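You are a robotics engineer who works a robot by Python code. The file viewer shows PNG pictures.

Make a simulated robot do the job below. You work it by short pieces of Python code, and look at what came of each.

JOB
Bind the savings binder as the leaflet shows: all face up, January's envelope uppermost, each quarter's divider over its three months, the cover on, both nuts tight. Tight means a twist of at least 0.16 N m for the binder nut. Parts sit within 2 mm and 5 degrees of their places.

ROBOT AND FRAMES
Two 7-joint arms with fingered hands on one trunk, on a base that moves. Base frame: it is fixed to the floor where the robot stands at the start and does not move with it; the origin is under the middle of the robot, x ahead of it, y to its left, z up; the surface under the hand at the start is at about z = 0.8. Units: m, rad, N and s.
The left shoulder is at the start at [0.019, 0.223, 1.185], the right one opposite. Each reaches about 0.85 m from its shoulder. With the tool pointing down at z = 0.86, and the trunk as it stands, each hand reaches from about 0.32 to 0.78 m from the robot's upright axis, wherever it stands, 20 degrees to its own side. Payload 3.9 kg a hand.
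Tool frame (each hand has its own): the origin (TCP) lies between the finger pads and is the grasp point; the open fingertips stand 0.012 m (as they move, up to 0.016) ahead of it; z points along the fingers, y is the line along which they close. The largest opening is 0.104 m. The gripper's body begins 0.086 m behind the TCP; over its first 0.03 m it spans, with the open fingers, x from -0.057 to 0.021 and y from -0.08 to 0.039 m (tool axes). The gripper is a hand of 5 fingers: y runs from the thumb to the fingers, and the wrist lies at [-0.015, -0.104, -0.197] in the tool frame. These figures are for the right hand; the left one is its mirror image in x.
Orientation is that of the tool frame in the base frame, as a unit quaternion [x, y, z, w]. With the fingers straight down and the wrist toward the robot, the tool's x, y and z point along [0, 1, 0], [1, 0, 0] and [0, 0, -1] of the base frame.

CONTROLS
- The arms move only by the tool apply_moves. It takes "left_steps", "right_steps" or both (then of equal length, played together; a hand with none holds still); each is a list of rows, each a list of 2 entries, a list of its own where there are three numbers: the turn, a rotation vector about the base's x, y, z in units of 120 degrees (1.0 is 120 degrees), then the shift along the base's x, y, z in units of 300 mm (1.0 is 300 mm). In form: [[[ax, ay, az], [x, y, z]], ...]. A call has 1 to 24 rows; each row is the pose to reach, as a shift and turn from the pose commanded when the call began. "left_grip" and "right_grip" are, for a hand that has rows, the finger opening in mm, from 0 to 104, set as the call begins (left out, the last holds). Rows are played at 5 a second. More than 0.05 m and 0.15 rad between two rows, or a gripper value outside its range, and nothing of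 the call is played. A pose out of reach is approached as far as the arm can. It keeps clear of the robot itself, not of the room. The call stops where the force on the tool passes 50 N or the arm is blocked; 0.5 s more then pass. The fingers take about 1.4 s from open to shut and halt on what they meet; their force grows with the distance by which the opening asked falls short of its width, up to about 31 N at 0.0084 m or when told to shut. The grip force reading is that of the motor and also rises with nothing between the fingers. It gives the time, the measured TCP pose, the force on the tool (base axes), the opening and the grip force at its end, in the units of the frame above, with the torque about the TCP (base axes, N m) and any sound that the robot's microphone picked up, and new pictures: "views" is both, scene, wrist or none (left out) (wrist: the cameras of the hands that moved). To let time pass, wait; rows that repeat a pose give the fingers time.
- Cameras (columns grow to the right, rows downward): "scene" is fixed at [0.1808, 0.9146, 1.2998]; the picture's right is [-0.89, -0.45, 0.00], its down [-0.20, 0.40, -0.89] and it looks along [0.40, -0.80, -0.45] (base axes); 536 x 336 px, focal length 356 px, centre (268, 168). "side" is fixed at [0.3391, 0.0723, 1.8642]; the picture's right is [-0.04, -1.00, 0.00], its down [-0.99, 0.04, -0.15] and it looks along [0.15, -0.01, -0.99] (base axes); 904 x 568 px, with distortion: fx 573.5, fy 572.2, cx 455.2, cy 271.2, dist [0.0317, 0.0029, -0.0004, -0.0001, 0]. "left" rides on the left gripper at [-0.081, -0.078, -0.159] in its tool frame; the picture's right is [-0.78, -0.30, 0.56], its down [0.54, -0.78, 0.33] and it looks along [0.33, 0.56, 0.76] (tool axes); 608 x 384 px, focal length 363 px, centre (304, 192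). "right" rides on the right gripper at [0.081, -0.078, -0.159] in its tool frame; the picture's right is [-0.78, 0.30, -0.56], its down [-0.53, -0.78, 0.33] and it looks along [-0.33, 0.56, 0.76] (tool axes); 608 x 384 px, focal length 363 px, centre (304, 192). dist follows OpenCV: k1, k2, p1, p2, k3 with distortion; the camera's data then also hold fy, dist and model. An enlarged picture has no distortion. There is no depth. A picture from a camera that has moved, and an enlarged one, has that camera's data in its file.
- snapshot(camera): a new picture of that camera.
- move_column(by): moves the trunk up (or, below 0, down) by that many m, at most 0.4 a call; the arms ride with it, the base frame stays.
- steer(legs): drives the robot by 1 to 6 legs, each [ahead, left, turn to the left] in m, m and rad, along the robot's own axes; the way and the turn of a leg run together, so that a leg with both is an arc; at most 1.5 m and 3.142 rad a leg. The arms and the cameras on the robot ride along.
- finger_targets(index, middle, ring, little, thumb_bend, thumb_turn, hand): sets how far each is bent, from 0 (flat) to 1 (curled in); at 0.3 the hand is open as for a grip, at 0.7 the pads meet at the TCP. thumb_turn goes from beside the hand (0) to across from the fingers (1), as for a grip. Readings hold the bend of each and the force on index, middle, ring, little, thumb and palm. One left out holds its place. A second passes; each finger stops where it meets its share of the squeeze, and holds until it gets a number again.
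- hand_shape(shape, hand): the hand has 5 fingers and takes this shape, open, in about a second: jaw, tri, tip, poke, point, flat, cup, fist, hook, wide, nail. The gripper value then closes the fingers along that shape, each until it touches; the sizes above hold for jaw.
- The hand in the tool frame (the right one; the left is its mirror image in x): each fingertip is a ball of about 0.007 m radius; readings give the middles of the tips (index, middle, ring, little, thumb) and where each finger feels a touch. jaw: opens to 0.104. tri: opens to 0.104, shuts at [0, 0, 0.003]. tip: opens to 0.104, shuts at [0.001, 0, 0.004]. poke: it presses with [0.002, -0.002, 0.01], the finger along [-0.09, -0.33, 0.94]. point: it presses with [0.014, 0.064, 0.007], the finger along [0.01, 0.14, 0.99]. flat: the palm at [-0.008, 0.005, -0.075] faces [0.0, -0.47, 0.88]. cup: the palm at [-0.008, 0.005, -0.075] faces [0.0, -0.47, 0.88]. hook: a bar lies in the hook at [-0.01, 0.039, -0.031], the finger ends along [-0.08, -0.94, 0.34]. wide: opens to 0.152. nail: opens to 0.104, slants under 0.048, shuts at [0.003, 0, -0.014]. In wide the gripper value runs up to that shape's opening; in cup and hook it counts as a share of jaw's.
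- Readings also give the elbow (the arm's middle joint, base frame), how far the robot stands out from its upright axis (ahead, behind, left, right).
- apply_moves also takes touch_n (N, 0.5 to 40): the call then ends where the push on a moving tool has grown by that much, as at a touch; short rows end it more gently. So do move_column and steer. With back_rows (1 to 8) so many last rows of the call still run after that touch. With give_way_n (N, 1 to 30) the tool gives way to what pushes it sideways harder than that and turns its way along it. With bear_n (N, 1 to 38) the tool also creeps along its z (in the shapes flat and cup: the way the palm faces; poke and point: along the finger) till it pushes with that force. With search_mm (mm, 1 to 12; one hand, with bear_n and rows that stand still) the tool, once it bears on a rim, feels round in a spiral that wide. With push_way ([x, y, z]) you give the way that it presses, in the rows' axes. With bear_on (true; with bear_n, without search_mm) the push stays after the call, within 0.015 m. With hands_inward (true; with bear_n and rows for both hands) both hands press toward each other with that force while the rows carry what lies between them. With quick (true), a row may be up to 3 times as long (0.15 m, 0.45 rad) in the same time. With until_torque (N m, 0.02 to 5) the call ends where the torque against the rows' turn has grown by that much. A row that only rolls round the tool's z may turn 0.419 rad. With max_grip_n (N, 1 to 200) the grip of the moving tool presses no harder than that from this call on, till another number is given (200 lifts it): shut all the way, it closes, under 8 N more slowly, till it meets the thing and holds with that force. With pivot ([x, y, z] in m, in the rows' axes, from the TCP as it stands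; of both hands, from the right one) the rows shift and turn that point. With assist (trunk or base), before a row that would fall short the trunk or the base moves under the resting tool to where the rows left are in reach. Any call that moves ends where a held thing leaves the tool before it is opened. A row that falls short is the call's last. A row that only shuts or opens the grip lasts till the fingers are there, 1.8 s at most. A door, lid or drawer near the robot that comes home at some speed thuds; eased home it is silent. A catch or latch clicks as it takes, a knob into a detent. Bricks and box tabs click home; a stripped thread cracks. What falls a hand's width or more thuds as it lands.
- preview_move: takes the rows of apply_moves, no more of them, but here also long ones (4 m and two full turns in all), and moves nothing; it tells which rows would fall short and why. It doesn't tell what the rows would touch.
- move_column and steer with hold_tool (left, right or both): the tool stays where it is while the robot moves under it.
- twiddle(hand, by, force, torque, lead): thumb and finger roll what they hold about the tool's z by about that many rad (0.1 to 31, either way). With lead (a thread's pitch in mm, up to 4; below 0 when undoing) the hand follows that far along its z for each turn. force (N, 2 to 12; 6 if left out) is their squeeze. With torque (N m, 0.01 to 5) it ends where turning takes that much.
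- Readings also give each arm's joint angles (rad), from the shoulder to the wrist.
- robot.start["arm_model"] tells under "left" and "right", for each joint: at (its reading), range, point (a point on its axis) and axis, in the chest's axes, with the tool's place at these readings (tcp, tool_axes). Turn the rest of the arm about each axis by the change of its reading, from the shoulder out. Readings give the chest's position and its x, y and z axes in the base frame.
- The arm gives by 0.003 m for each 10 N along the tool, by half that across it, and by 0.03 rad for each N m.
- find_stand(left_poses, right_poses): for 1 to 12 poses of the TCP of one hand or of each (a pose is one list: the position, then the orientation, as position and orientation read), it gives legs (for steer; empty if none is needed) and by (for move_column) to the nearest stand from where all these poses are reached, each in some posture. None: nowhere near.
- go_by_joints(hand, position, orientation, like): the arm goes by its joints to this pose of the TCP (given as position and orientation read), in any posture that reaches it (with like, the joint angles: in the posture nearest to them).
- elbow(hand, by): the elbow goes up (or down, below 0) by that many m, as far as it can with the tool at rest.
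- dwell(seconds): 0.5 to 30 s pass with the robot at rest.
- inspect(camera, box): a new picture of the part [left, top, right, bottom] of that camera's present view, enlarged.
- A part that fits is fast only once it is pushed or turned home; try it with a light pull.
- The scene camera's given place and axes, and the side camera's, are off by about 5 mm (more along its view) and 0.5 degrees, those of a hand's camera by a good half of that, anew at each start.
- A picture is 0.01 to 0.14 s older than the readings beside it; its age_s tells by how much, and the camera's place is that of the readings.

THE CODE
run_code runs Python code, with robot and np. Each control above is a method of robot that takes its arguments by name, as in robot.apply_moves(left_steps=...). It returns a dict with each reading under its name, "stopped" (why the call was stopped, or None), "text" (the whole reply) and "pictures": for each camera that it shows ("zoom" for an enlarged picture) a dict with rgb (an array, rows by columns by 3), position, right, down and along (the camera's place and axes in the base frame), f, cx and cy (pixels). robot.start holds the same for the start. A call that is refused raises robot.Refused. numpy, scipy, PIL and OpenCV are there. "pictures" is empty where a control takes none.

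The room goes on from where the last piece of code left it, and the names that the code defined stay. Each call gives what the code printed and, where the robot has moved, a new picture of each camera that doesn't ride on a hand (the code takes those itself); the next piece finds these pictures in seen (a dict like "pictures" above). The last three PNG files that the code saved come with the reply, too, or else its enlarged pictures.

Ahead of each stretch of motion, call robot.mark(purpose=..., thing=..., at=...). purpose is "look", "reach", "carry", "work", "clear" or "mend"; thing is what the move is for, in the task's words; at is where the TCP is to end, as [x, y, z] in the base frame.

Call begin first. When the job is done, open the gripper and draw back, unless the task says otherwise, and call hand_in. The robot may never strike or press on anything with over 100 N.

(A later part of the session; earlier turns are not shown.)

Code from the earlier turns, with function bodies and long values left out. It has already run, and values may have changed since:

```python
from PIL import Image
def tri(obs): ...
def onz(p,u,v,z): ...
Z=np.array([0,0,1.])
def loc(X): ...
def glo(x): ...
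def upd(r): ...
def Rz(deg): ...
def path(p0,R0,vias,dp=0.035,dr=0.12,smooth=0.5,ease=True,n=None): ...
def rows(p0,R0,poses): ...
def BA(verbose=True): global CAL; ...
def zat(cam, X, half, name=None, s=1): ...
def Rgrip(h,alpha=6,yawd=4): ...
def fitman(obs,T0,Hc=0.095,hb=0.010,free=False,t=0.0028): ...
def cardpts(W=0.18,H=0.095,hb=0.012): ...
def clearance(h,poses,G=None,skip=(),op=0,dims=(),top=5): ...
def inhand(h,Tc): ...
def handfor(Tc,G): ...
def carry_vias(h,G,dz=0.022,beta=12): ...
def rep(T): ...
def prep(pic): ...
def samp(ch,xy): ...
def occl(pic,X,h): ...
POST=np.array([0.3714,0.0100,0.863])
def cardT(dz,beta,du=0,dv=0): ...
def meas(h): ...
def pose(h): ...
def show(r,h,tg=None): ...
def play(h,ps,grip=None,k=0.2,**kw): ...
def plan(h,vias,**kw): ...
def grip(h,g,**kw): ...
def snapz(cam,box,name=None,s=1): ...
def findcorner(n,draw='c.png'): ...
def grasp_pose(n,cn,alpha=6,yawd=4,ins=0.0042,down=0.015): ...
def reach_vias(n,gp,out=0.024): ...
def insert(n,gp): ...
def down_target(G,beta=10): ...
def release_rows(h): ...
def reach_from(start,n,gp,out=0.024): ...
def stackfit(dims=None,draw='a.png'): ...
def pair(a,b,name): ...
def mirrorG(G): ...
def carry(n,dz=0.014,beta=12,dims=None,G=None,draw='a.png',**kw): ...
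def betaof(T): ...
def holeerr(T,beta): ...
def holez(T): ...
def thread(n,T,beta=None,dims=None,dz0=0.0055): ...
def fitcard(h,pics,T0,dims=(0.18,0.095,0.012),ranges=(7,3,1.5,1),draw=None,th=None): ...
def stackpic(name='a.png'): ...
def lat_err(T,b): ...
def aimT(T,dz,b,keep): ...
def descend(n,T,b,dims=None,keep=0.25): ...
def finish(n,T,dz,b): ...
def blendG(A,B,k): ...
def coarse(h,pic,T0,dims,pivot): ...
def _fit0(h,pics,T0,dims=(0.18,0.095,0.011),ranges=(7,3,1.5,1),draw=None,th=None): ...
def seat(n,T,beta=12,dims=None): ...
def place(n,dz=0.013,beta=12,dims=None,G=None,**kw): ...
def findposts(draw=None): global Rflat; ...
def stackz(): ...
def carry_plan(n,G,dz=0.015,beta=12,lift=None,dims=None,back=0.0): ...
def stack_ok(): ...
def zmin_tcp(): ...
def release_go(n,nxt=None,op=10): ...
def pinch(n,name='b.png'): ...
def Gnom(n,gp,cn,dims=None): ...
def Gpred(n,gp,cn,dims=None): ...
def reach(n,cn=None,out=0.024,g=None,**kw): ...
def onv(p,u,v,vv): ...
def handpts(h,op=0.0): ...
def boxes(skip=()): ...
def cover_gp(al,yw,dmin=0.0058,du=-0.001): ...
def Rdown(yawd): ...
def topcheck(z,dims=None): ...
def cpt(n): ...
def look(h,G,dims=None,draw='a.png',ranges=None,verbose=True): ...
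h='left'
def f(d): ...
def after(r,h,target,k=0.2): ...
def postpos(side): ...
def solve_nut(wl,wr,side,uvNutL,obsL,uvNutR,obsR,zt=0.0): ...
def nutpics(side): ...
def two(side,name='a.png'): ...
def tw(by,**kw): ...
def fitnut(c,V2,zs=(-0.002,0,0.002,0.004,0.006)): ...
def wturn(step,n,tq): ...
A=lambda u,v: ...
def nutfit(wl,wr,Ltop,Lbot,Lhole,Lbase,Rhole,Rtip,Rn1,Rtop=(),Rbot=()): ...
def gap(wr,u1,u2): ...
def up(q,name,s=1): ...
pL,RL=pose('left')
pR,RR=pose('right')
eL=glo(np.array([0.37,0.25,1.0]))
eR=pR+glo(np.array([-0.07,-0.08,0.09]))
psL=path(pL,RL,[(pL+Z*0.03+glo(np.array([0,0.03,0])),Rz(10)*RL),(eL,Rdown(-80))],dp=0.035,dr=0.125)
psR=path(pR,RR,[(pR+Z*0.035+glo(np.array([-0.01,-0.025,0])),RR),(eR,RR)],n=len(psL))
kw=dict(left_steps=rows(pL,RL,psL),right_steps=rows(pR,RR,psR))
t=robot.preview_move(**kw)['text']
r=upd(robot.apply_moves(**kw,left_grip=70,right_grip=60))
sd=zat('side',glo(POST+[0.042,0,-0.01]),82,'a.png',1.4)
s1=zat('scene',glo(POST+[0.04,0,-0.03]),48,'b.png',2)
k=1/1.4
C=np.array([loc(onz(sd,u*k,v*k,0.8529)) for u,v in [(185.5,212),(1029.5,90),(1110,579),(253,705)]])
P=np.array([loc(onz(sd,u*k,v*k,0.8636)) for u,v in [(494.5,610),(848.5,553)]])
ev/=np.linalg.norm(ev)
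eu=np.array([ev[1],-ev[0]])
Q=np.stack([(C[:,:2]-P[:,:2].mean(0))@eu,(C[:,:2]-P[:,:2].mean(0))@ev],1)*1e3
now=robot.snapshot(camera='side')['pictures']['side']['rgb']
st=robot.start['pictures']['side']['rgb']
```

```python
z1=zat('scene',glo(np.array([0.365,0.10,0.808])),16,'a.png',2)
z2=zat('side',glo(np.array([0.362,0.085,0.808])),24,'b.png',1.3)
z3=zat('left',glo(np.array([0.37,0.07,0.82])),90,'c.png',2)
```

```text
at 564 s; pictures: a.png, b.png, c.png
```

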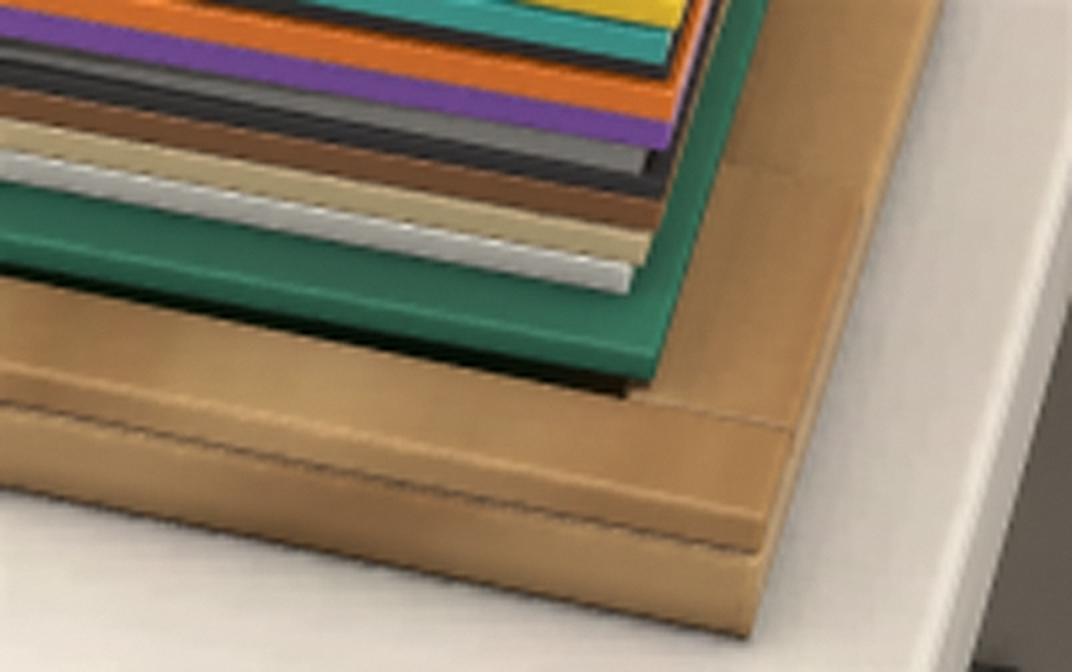

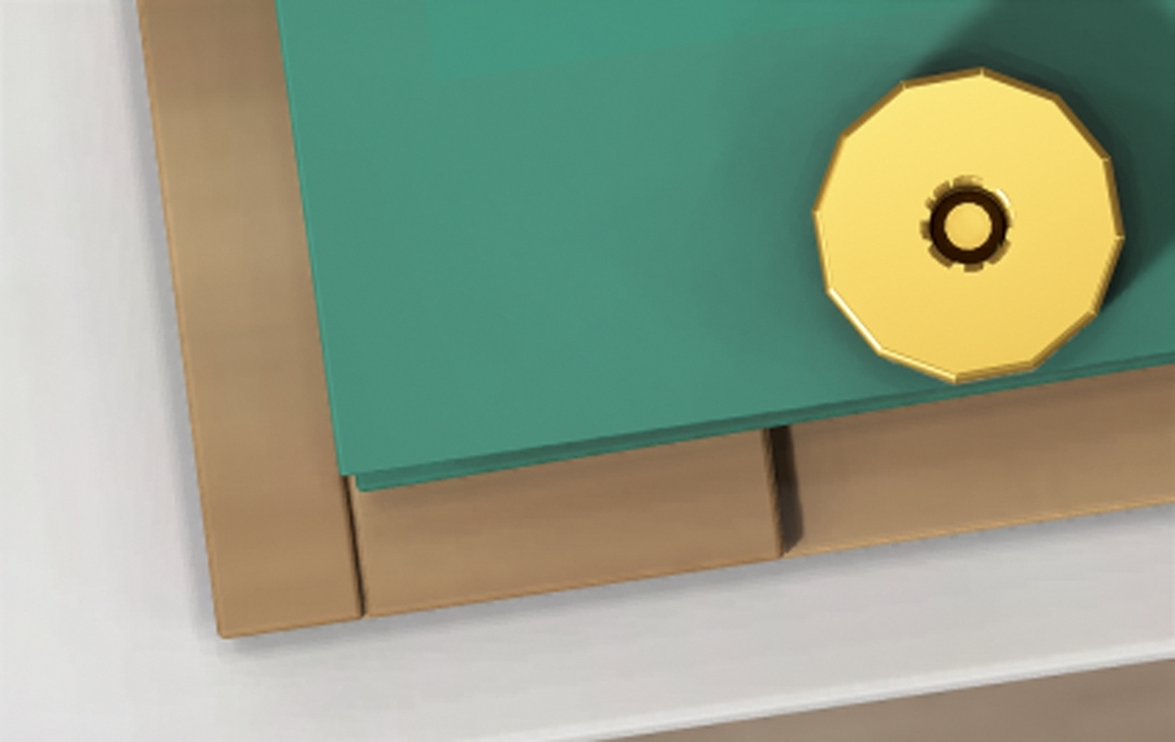

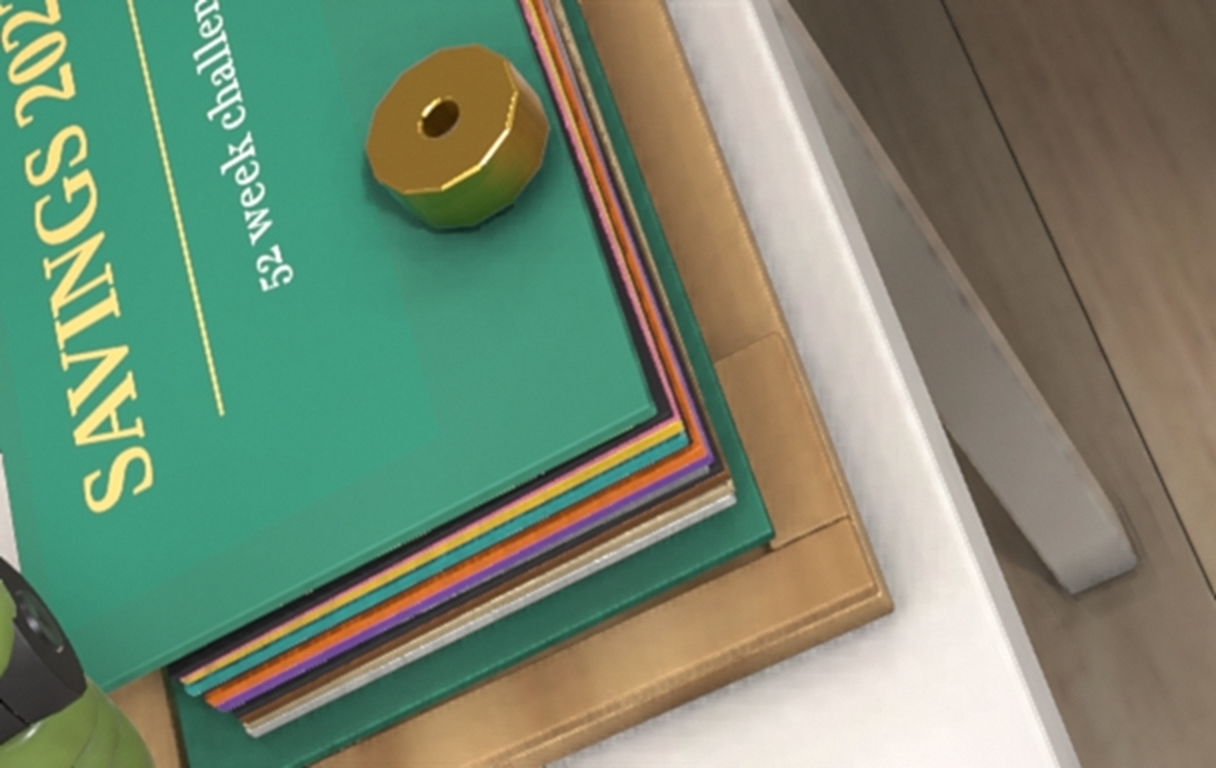

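```python
p0,R0=pose(h);Rq=Rdown(-90)
st0=glo(np.array([0.342,0.0488,0.8695]))
ps=path(p0,R0,[(st0+Z*0.045+glo(np.array([-0.002,0.01,0])),Rq),(st0+Z*0.015,Rq,0.02),(st0,Rq,0.012)],dp=0.036)
print(len(ps),clearance(h,ps,op=0.004,top=4))
t=robot.preview_move(left_steps=rows(p0,R0,ps))['text'];print(t[:60]);assert 'every row is in reach' in t
robot.mark(purpose='mend',thing='savings binder',at=[float(x) for x in st0])
r=play(h,ps,3)
print(r['left_fingertips'][0],r['left_fingertips'][4])
wl=zat('left',meas(h)[0]+glo(np.array([0.012,0,-0.01])),130,'a.png',2)
wr=zat('right',glo(np.array([0.36,0.045,0.865])),45,'b.png',2)
```

```text
10 [('hand', 'stack', np.float64(8.3), 'row', 8.75, 'pt', 5), ('hand', 'postL', np.float64(11.3), 'row', 8.75, 'pt', 5), ('hand', 'frame', np.float64(48.5), 'row', 8.75, 'pt', 5), ('hand', 'postR', np.float64(48.8), 'row', 8.75, 'pt', 7)]
every row is in reach
left fingertips at the last pose, as n
t 567.1  loc [0.3418 0.0487 0.8749] F [-0.3 -0.8  1.1] open 0.0033 ff [0.0, 0.0, 0.0, 0.0, 0.0, 0.1] err [-0.2 -0.1  5.4] 0.39deg elb z 1.09 | stops so far 1, the hardest at 51 N
[-0.001, 0.0078, 0.0035] [0.0001, -0.0092, 0.0031]
at 567 s; pictures: scene, side, a.png, b.png
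```

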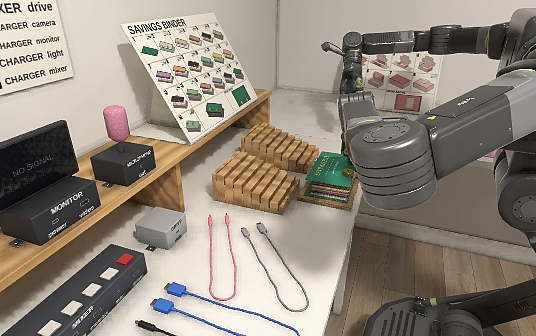

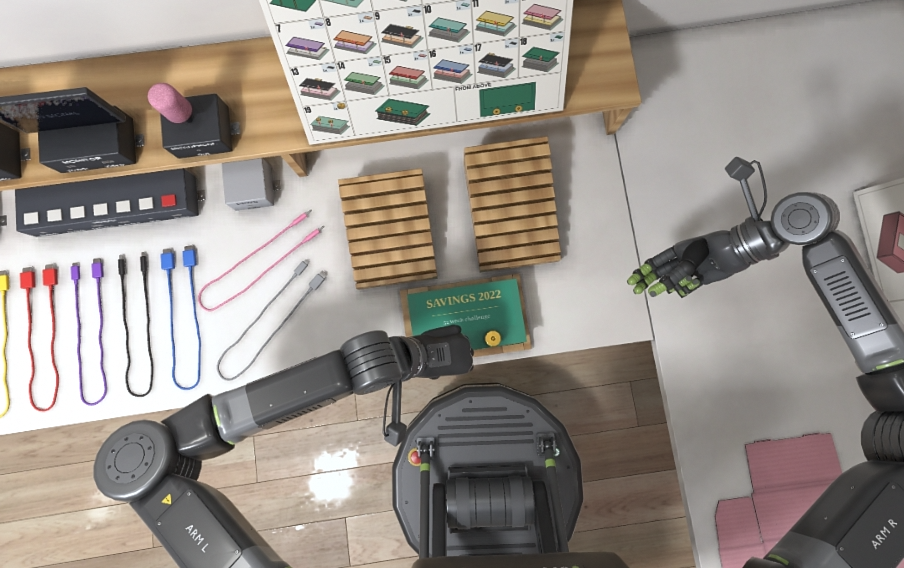

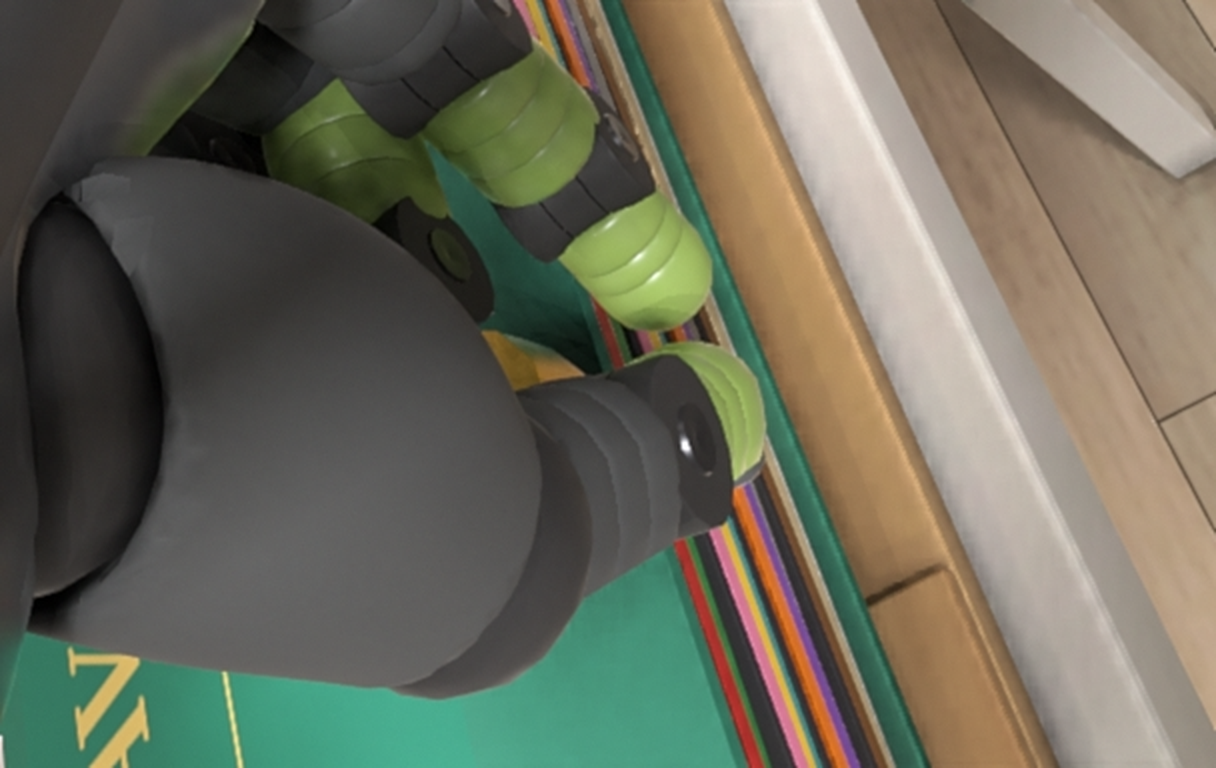

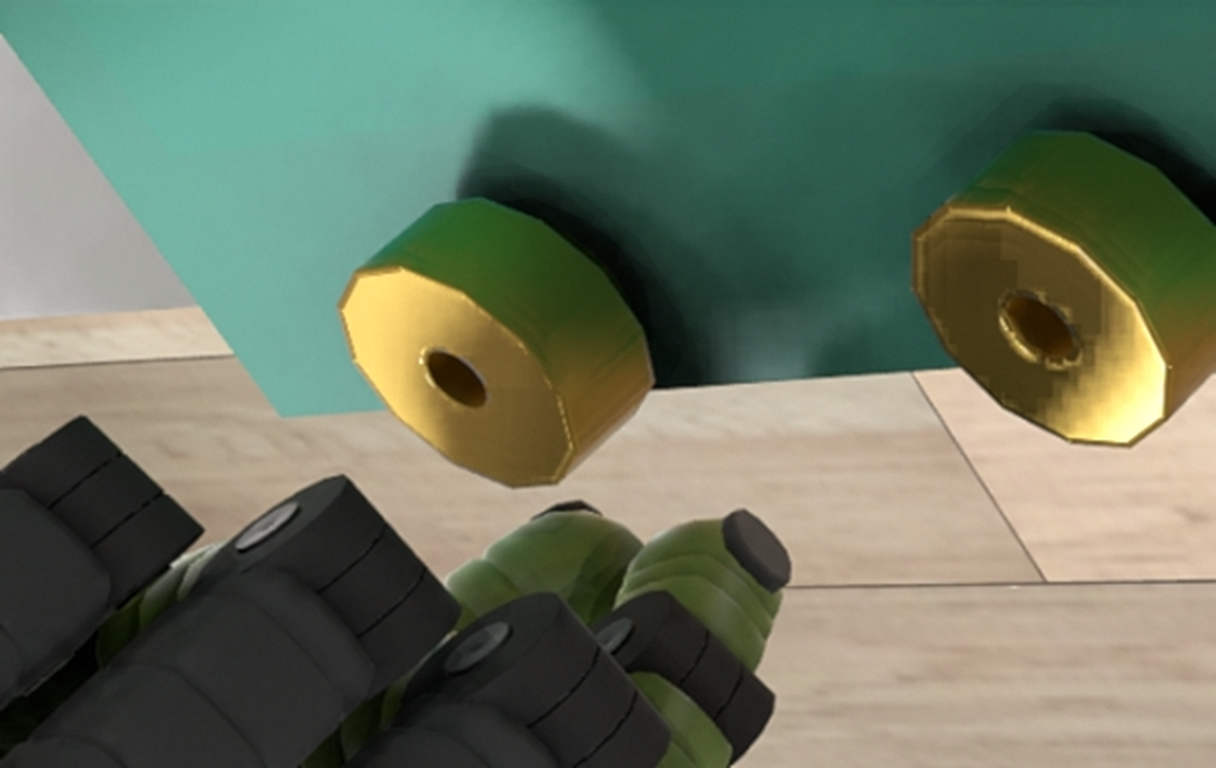

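```python
p0,R0=pose(h);Uv=glo(np.array([1.,0,0]))
ds=[0.002,0.004,0.0055]+list(np.arange(0.0062,0.0138,0.0007))
robot.mark(purpose='mend',thing='savings binder',at=[float(x) for x in p0+Uv*0.0115])
r=play(h,[(p0+Uv*d,R0) for d in ds],k=0,touch_n=5)
wl=zat('left',meas(h)[0]+glo(np.array([0.0,0.02,-0.03])),130,'a.png',2)
wr=zat('right',glo(np.array([0.36,0.045,0.865])),45,'b.png',2)
z=zat('scene',glo(POST+[0.04,0.08,-0.035]),30,'c.png',2)
```

```text
t 570.5  loc [0.3548 0.0494 0.8744] F [-2.7  1.3  0. ] open 0.0056 ff [0.3, 0.0, 0.0, 0.0, 2.3, 0.0] err [-0.4  0.4  4.7] 0.32deg elb z 1.10 | stops so far 1, the hardest at 51 N
at 570 s; pictures: scene, side, a.png, b.png, c.png
```

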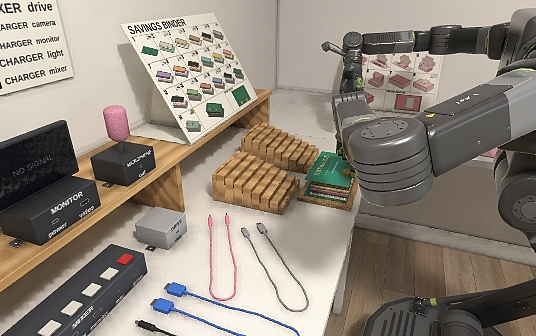

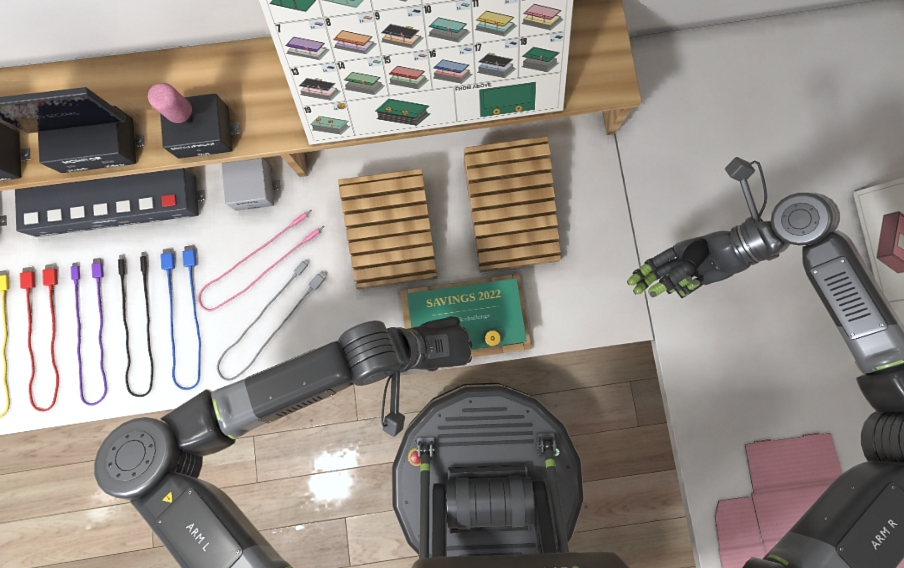

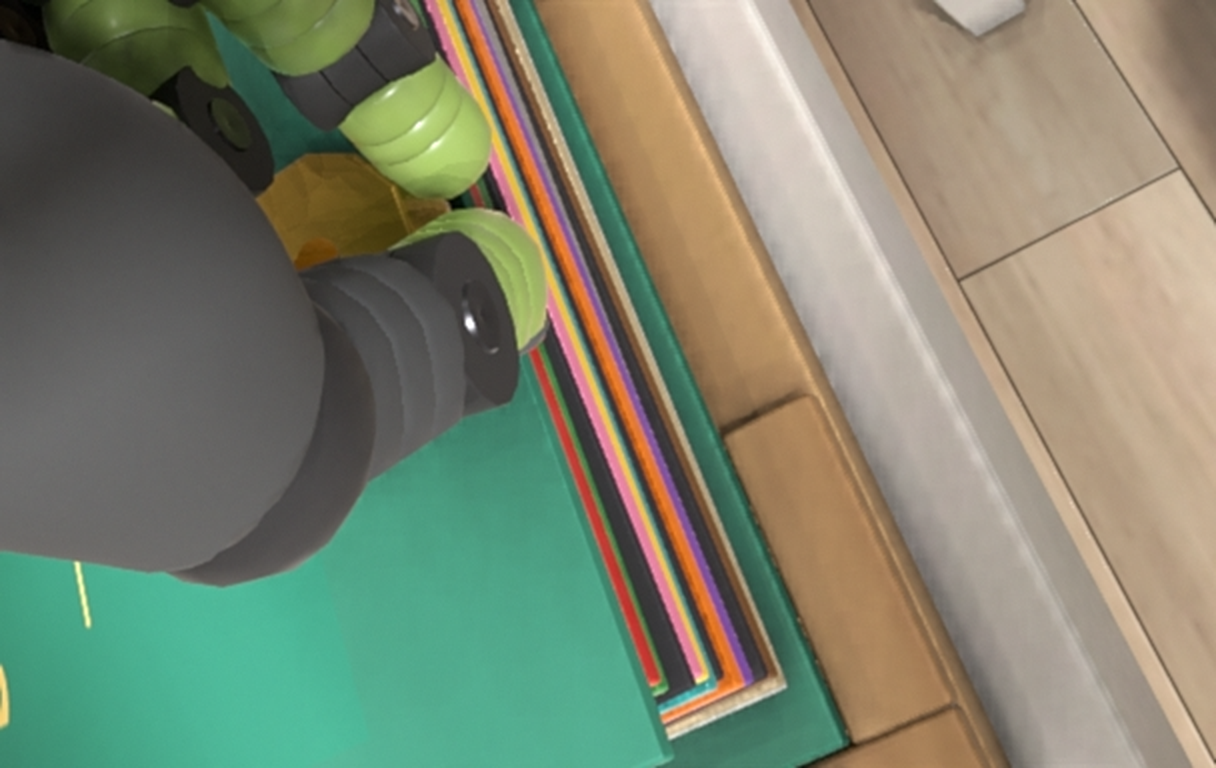

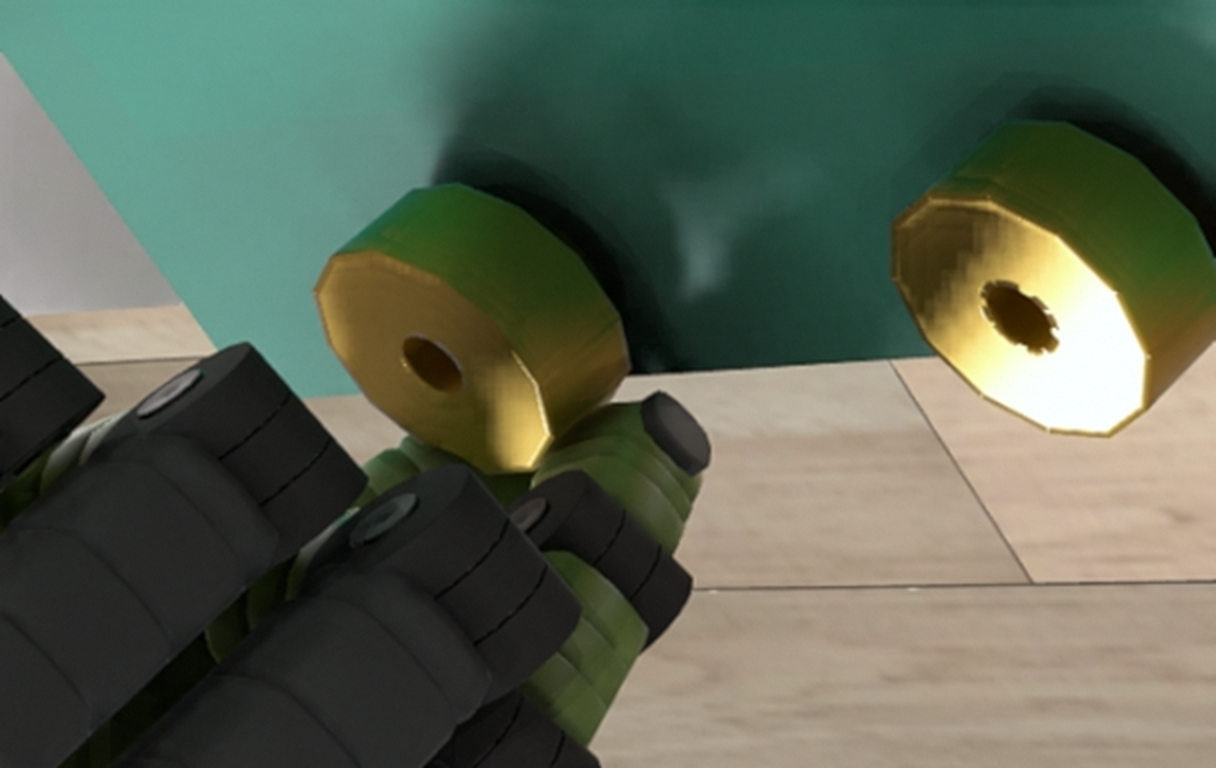

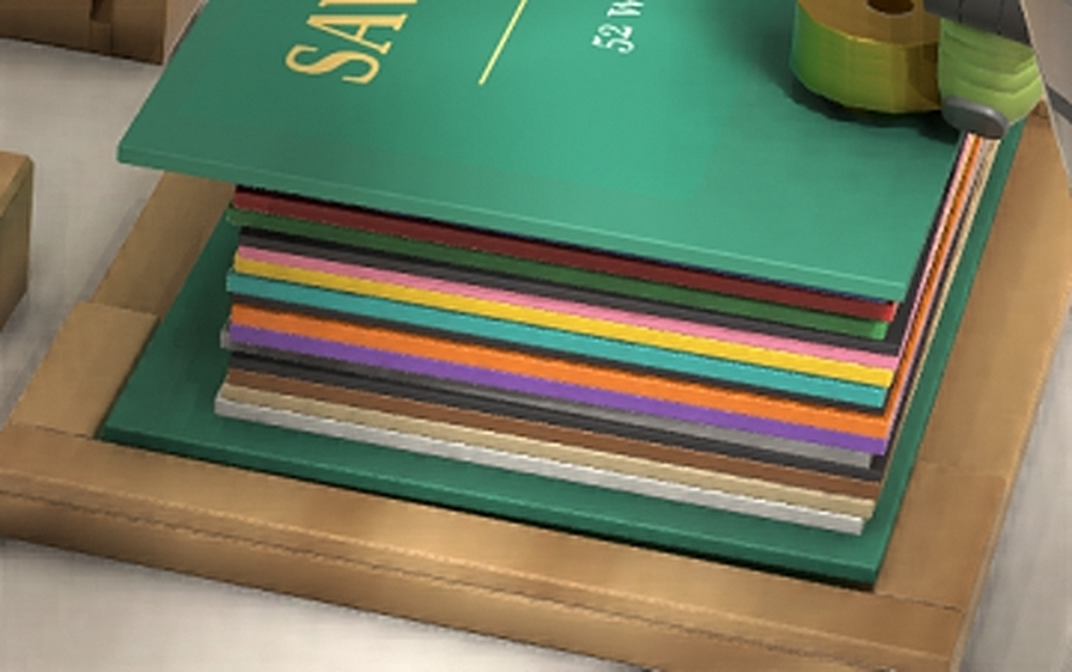

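```python
z1=zat('left',glo(np.array([0.358,0.09,0.808])),50,'a.png',2)
z2=zat('scene',glo(np.array([0.465,0.10,0.808])),12,'b.png',1.5)
z3=zat('scene',glo(np.array([0.36,0.10,0.808])),12,'c.png',1.5)
```

```text
at 570 s; pictures: a.png, b.png, c.png
```

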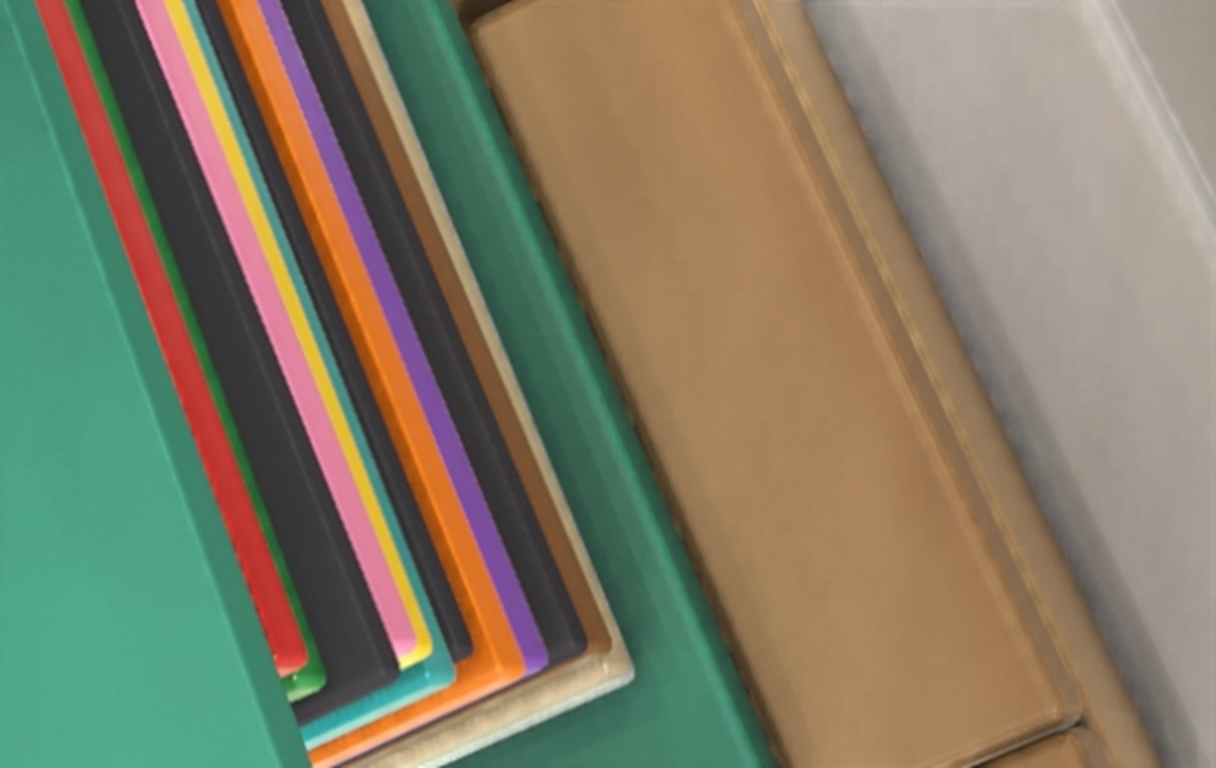

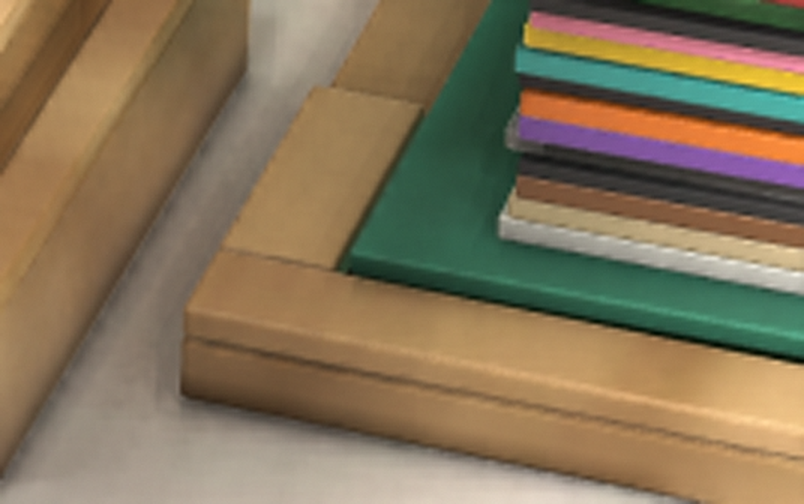

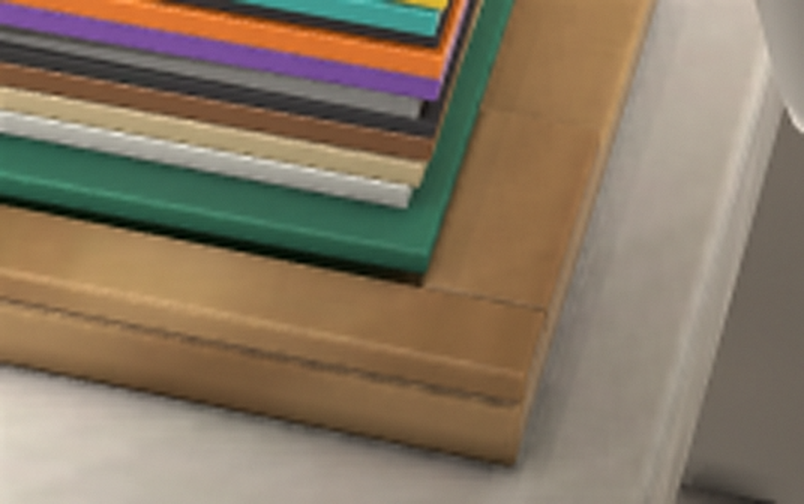

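```python
p0,R0=pose(h)
robot.mark(purpose='mend',thing='savings binder',at=[float(x) for x in p0+Uv*0.0015])
r=play(h,[(p0+Uv*d,R0) for d in (0.0005,0.001,0.0015,0.002)],k=0,touch_n=3)
z2=zat('scene',glo(POST+[0.04,0.08,-0.035]),30,'a.png',2)
p0,R0=pose(h)
robot.mark(purpose='clear',thing='savings binder',at=[float(x) for x in p0-Uv*0.012])
r=play(h,[(p0-Uv*d,R0) for d in (0.002,0.006,0.012)],k=0)
z1=zat('left',glo(np.array([0.358,0.09,0.808])),50,'b.png',2)
z3=zat('scene',glo(POST+[0.04,0.08,-0.035]),30,'c.png',2)
```

```text
t 571.8  loc [0.3549 0.049  0.8735] F [-4.3  0.8 -0.2] open 0.0035 ff [3.4, 0.0, 0.0, 0.0, 3.9, 0.0] err [-2.3  0.   3.8] 0.34deg elb z 1.10 | stops so far 1, the hardest at 51 N
t 573.0  loc [0.3468 0.0483 0.8742] F [-0.9  0.2 -0.1] open 0.0033 ff [0.0, 0.1, 0.0, 0.0, 0.1, 0.1] err [ 1.6 -0.6  4.5] 0.32deg elb z 1.10 | stops so far 1, the hardest at 51 N
at 573 s; pictures: scene, side, a.png, b.png, c.png
```

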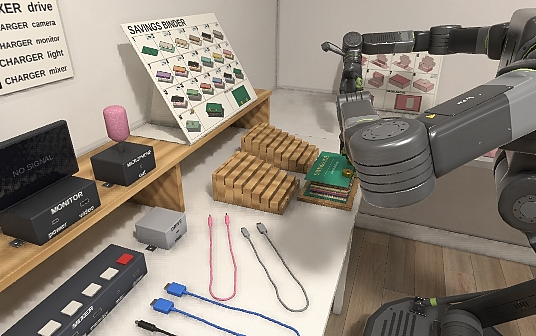

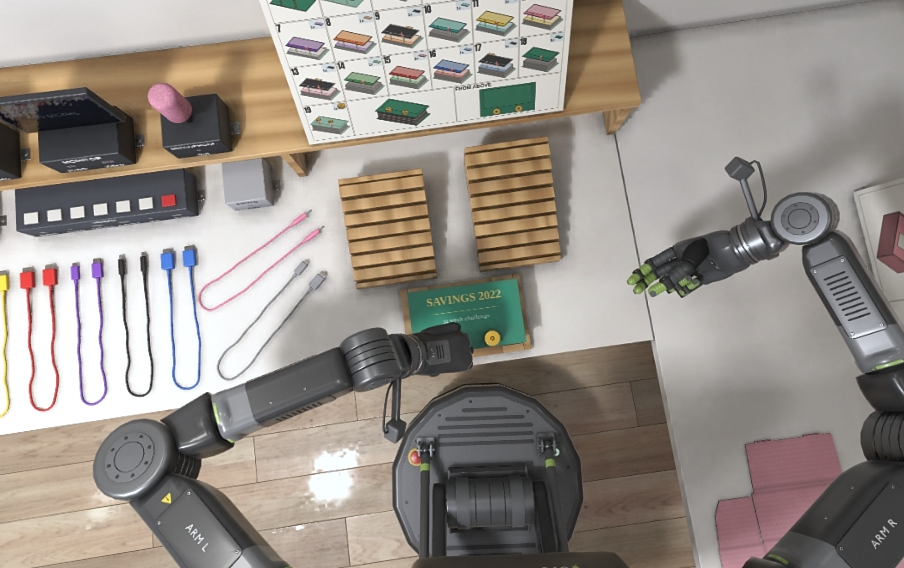

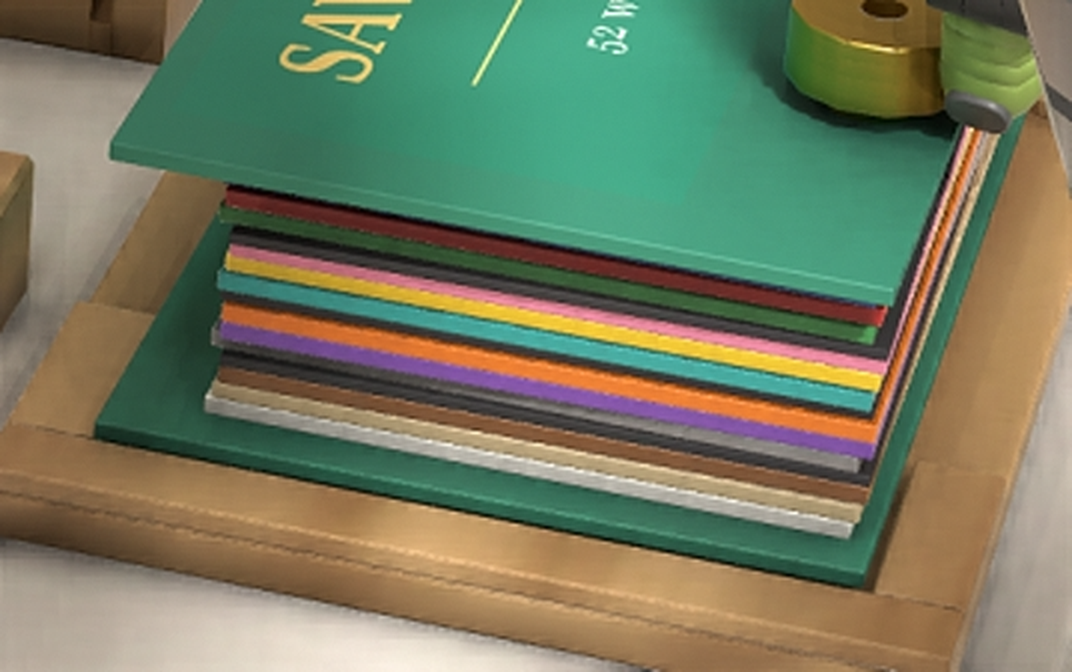

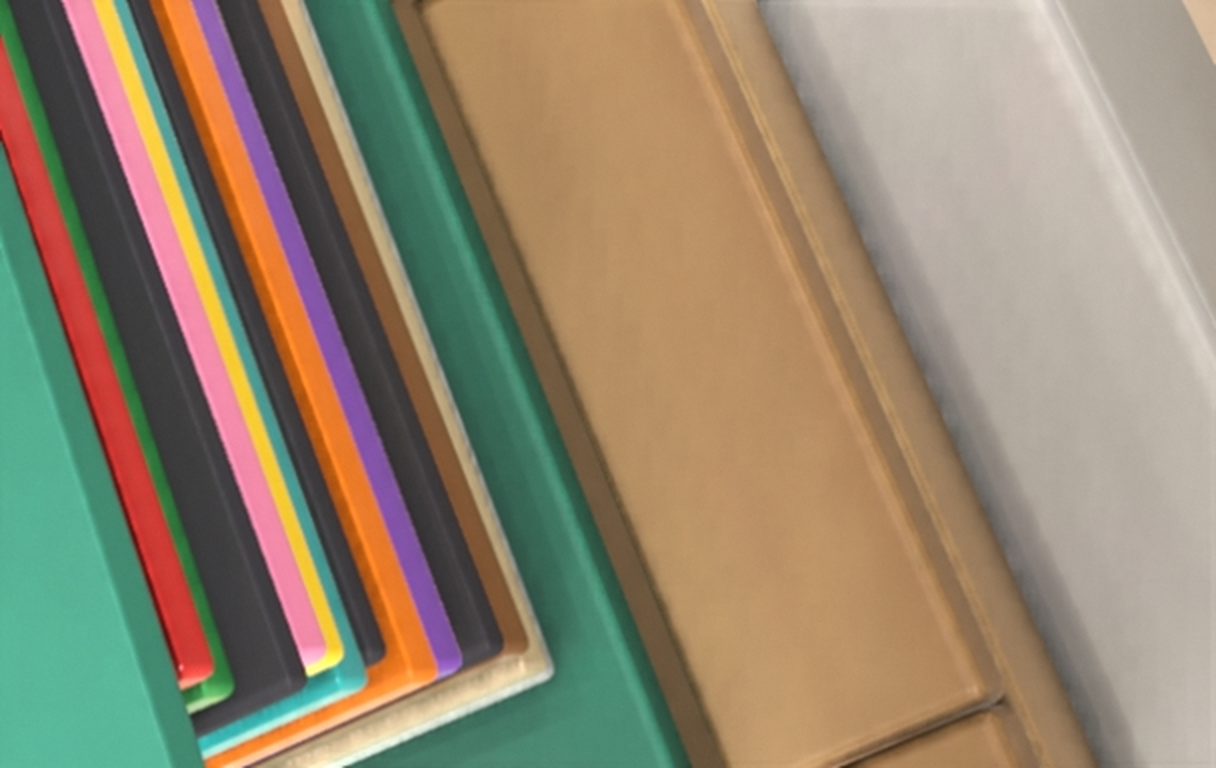

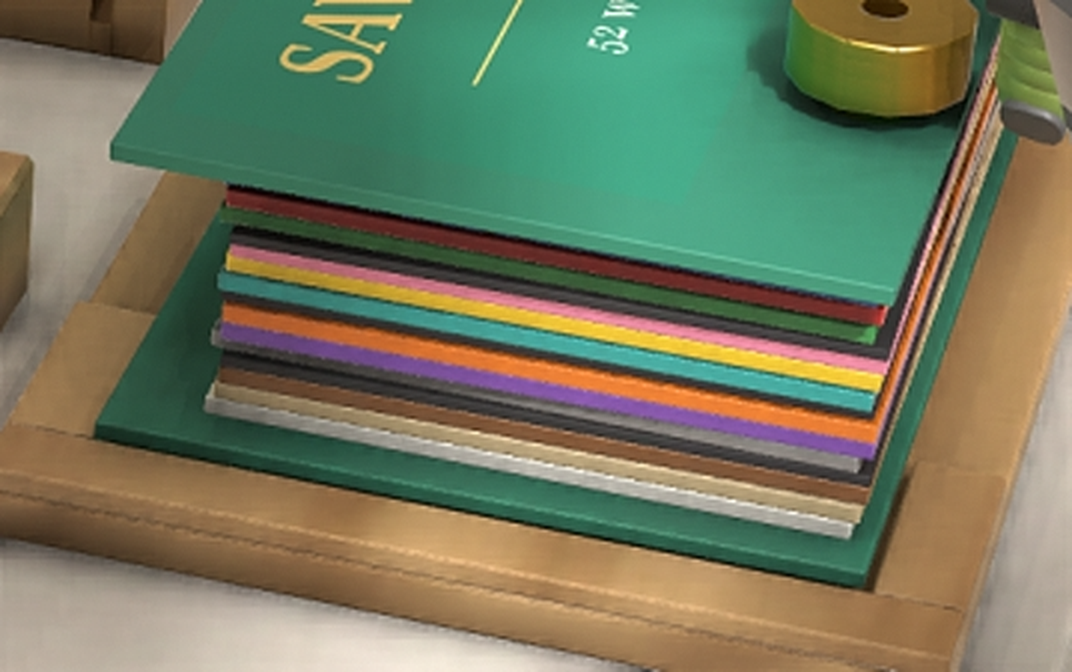

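```python
sd=zat('side',glo(POST+[0.042,0,-0.01]),82,'a.png',1.4)
s1=zat('scene',glo(POST+[0.04,0,-0.03]),48,'b.png',2)
z2=zat('scene',glo(np.array([0.465,0.10,0.808])),12,'c.png',1.5)
```

```text
at 573 s; pictures: a.png, b.png, c.png
```

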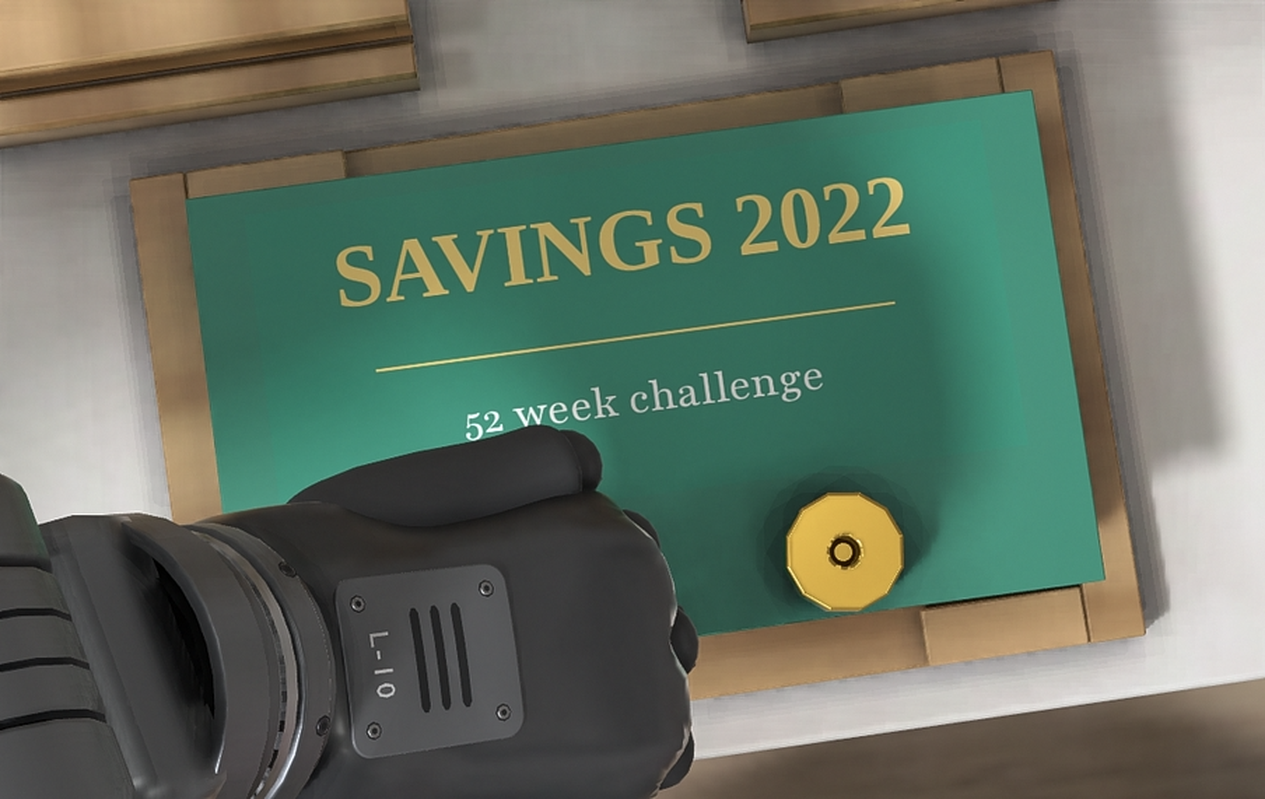

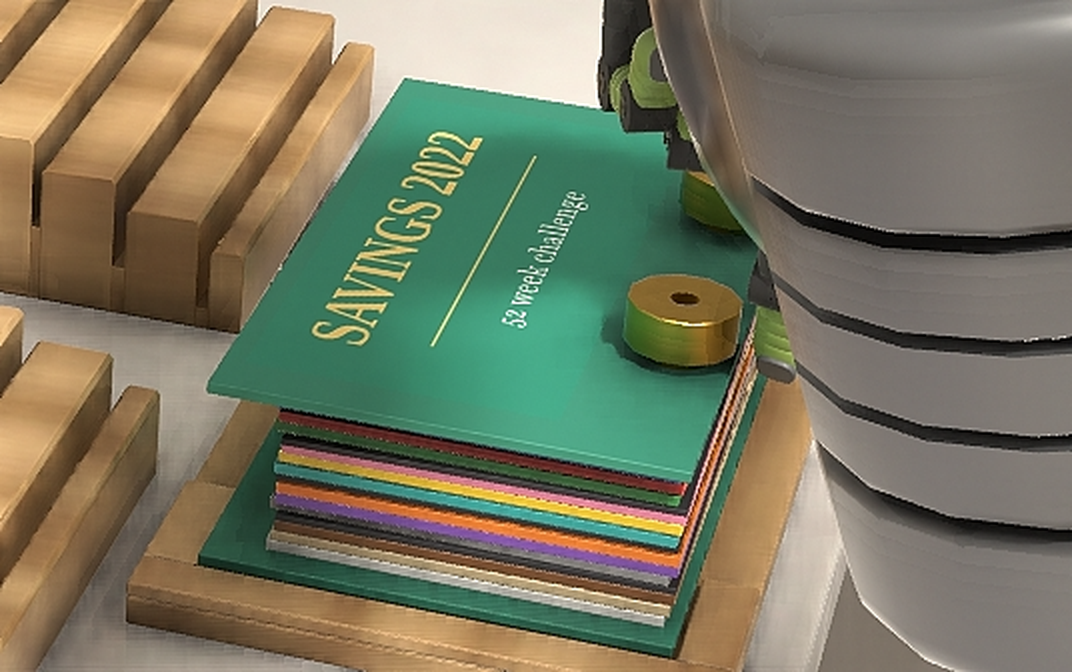

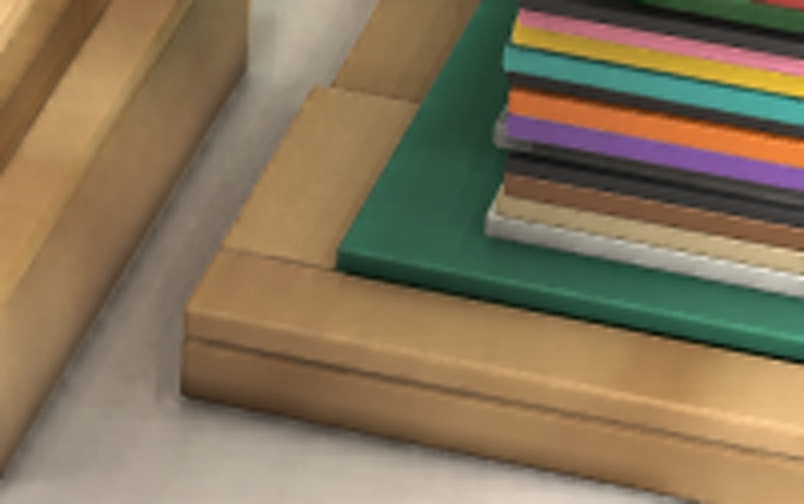

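```python
for nm,us,uc in (('far L',(187,199),(207,381)),('far R',(1031,90),(404,78)),('line L',(376,371),(431,345)),('line R',(894,302),(535,157))):
    X,e=tri([(sd,us[0]*k,us[1]*k),(s1,uc[0]/2,uc[1]/2)]);print(nm,loc(X),e.round(4))
wr=zat('right',glo(np.array([0.41,-0.088,0.815])),110,'a.png',2)
z2=zat('scene',glo(np.array([0.36,0.10,0.808])),12,'b.png',1.5)
z3=zat('left',glo(np.array([0.358,-0.07,0.808])),60,'c.png',2)
```

```text
far L [0.4718 0.1059 0.8577] [0.0002 0.0002]
far R [ 0.4707 -0.0898  0.8538] [0.0003 0.0003]
line L [0.427  0.0682 0.857 ] [0.0002 0.0002]
line R [ 0.4265 -0.0512  0.8541] [0.0004 0.0004]
at 573 s; pictures: a.png, b.png, c.png
```

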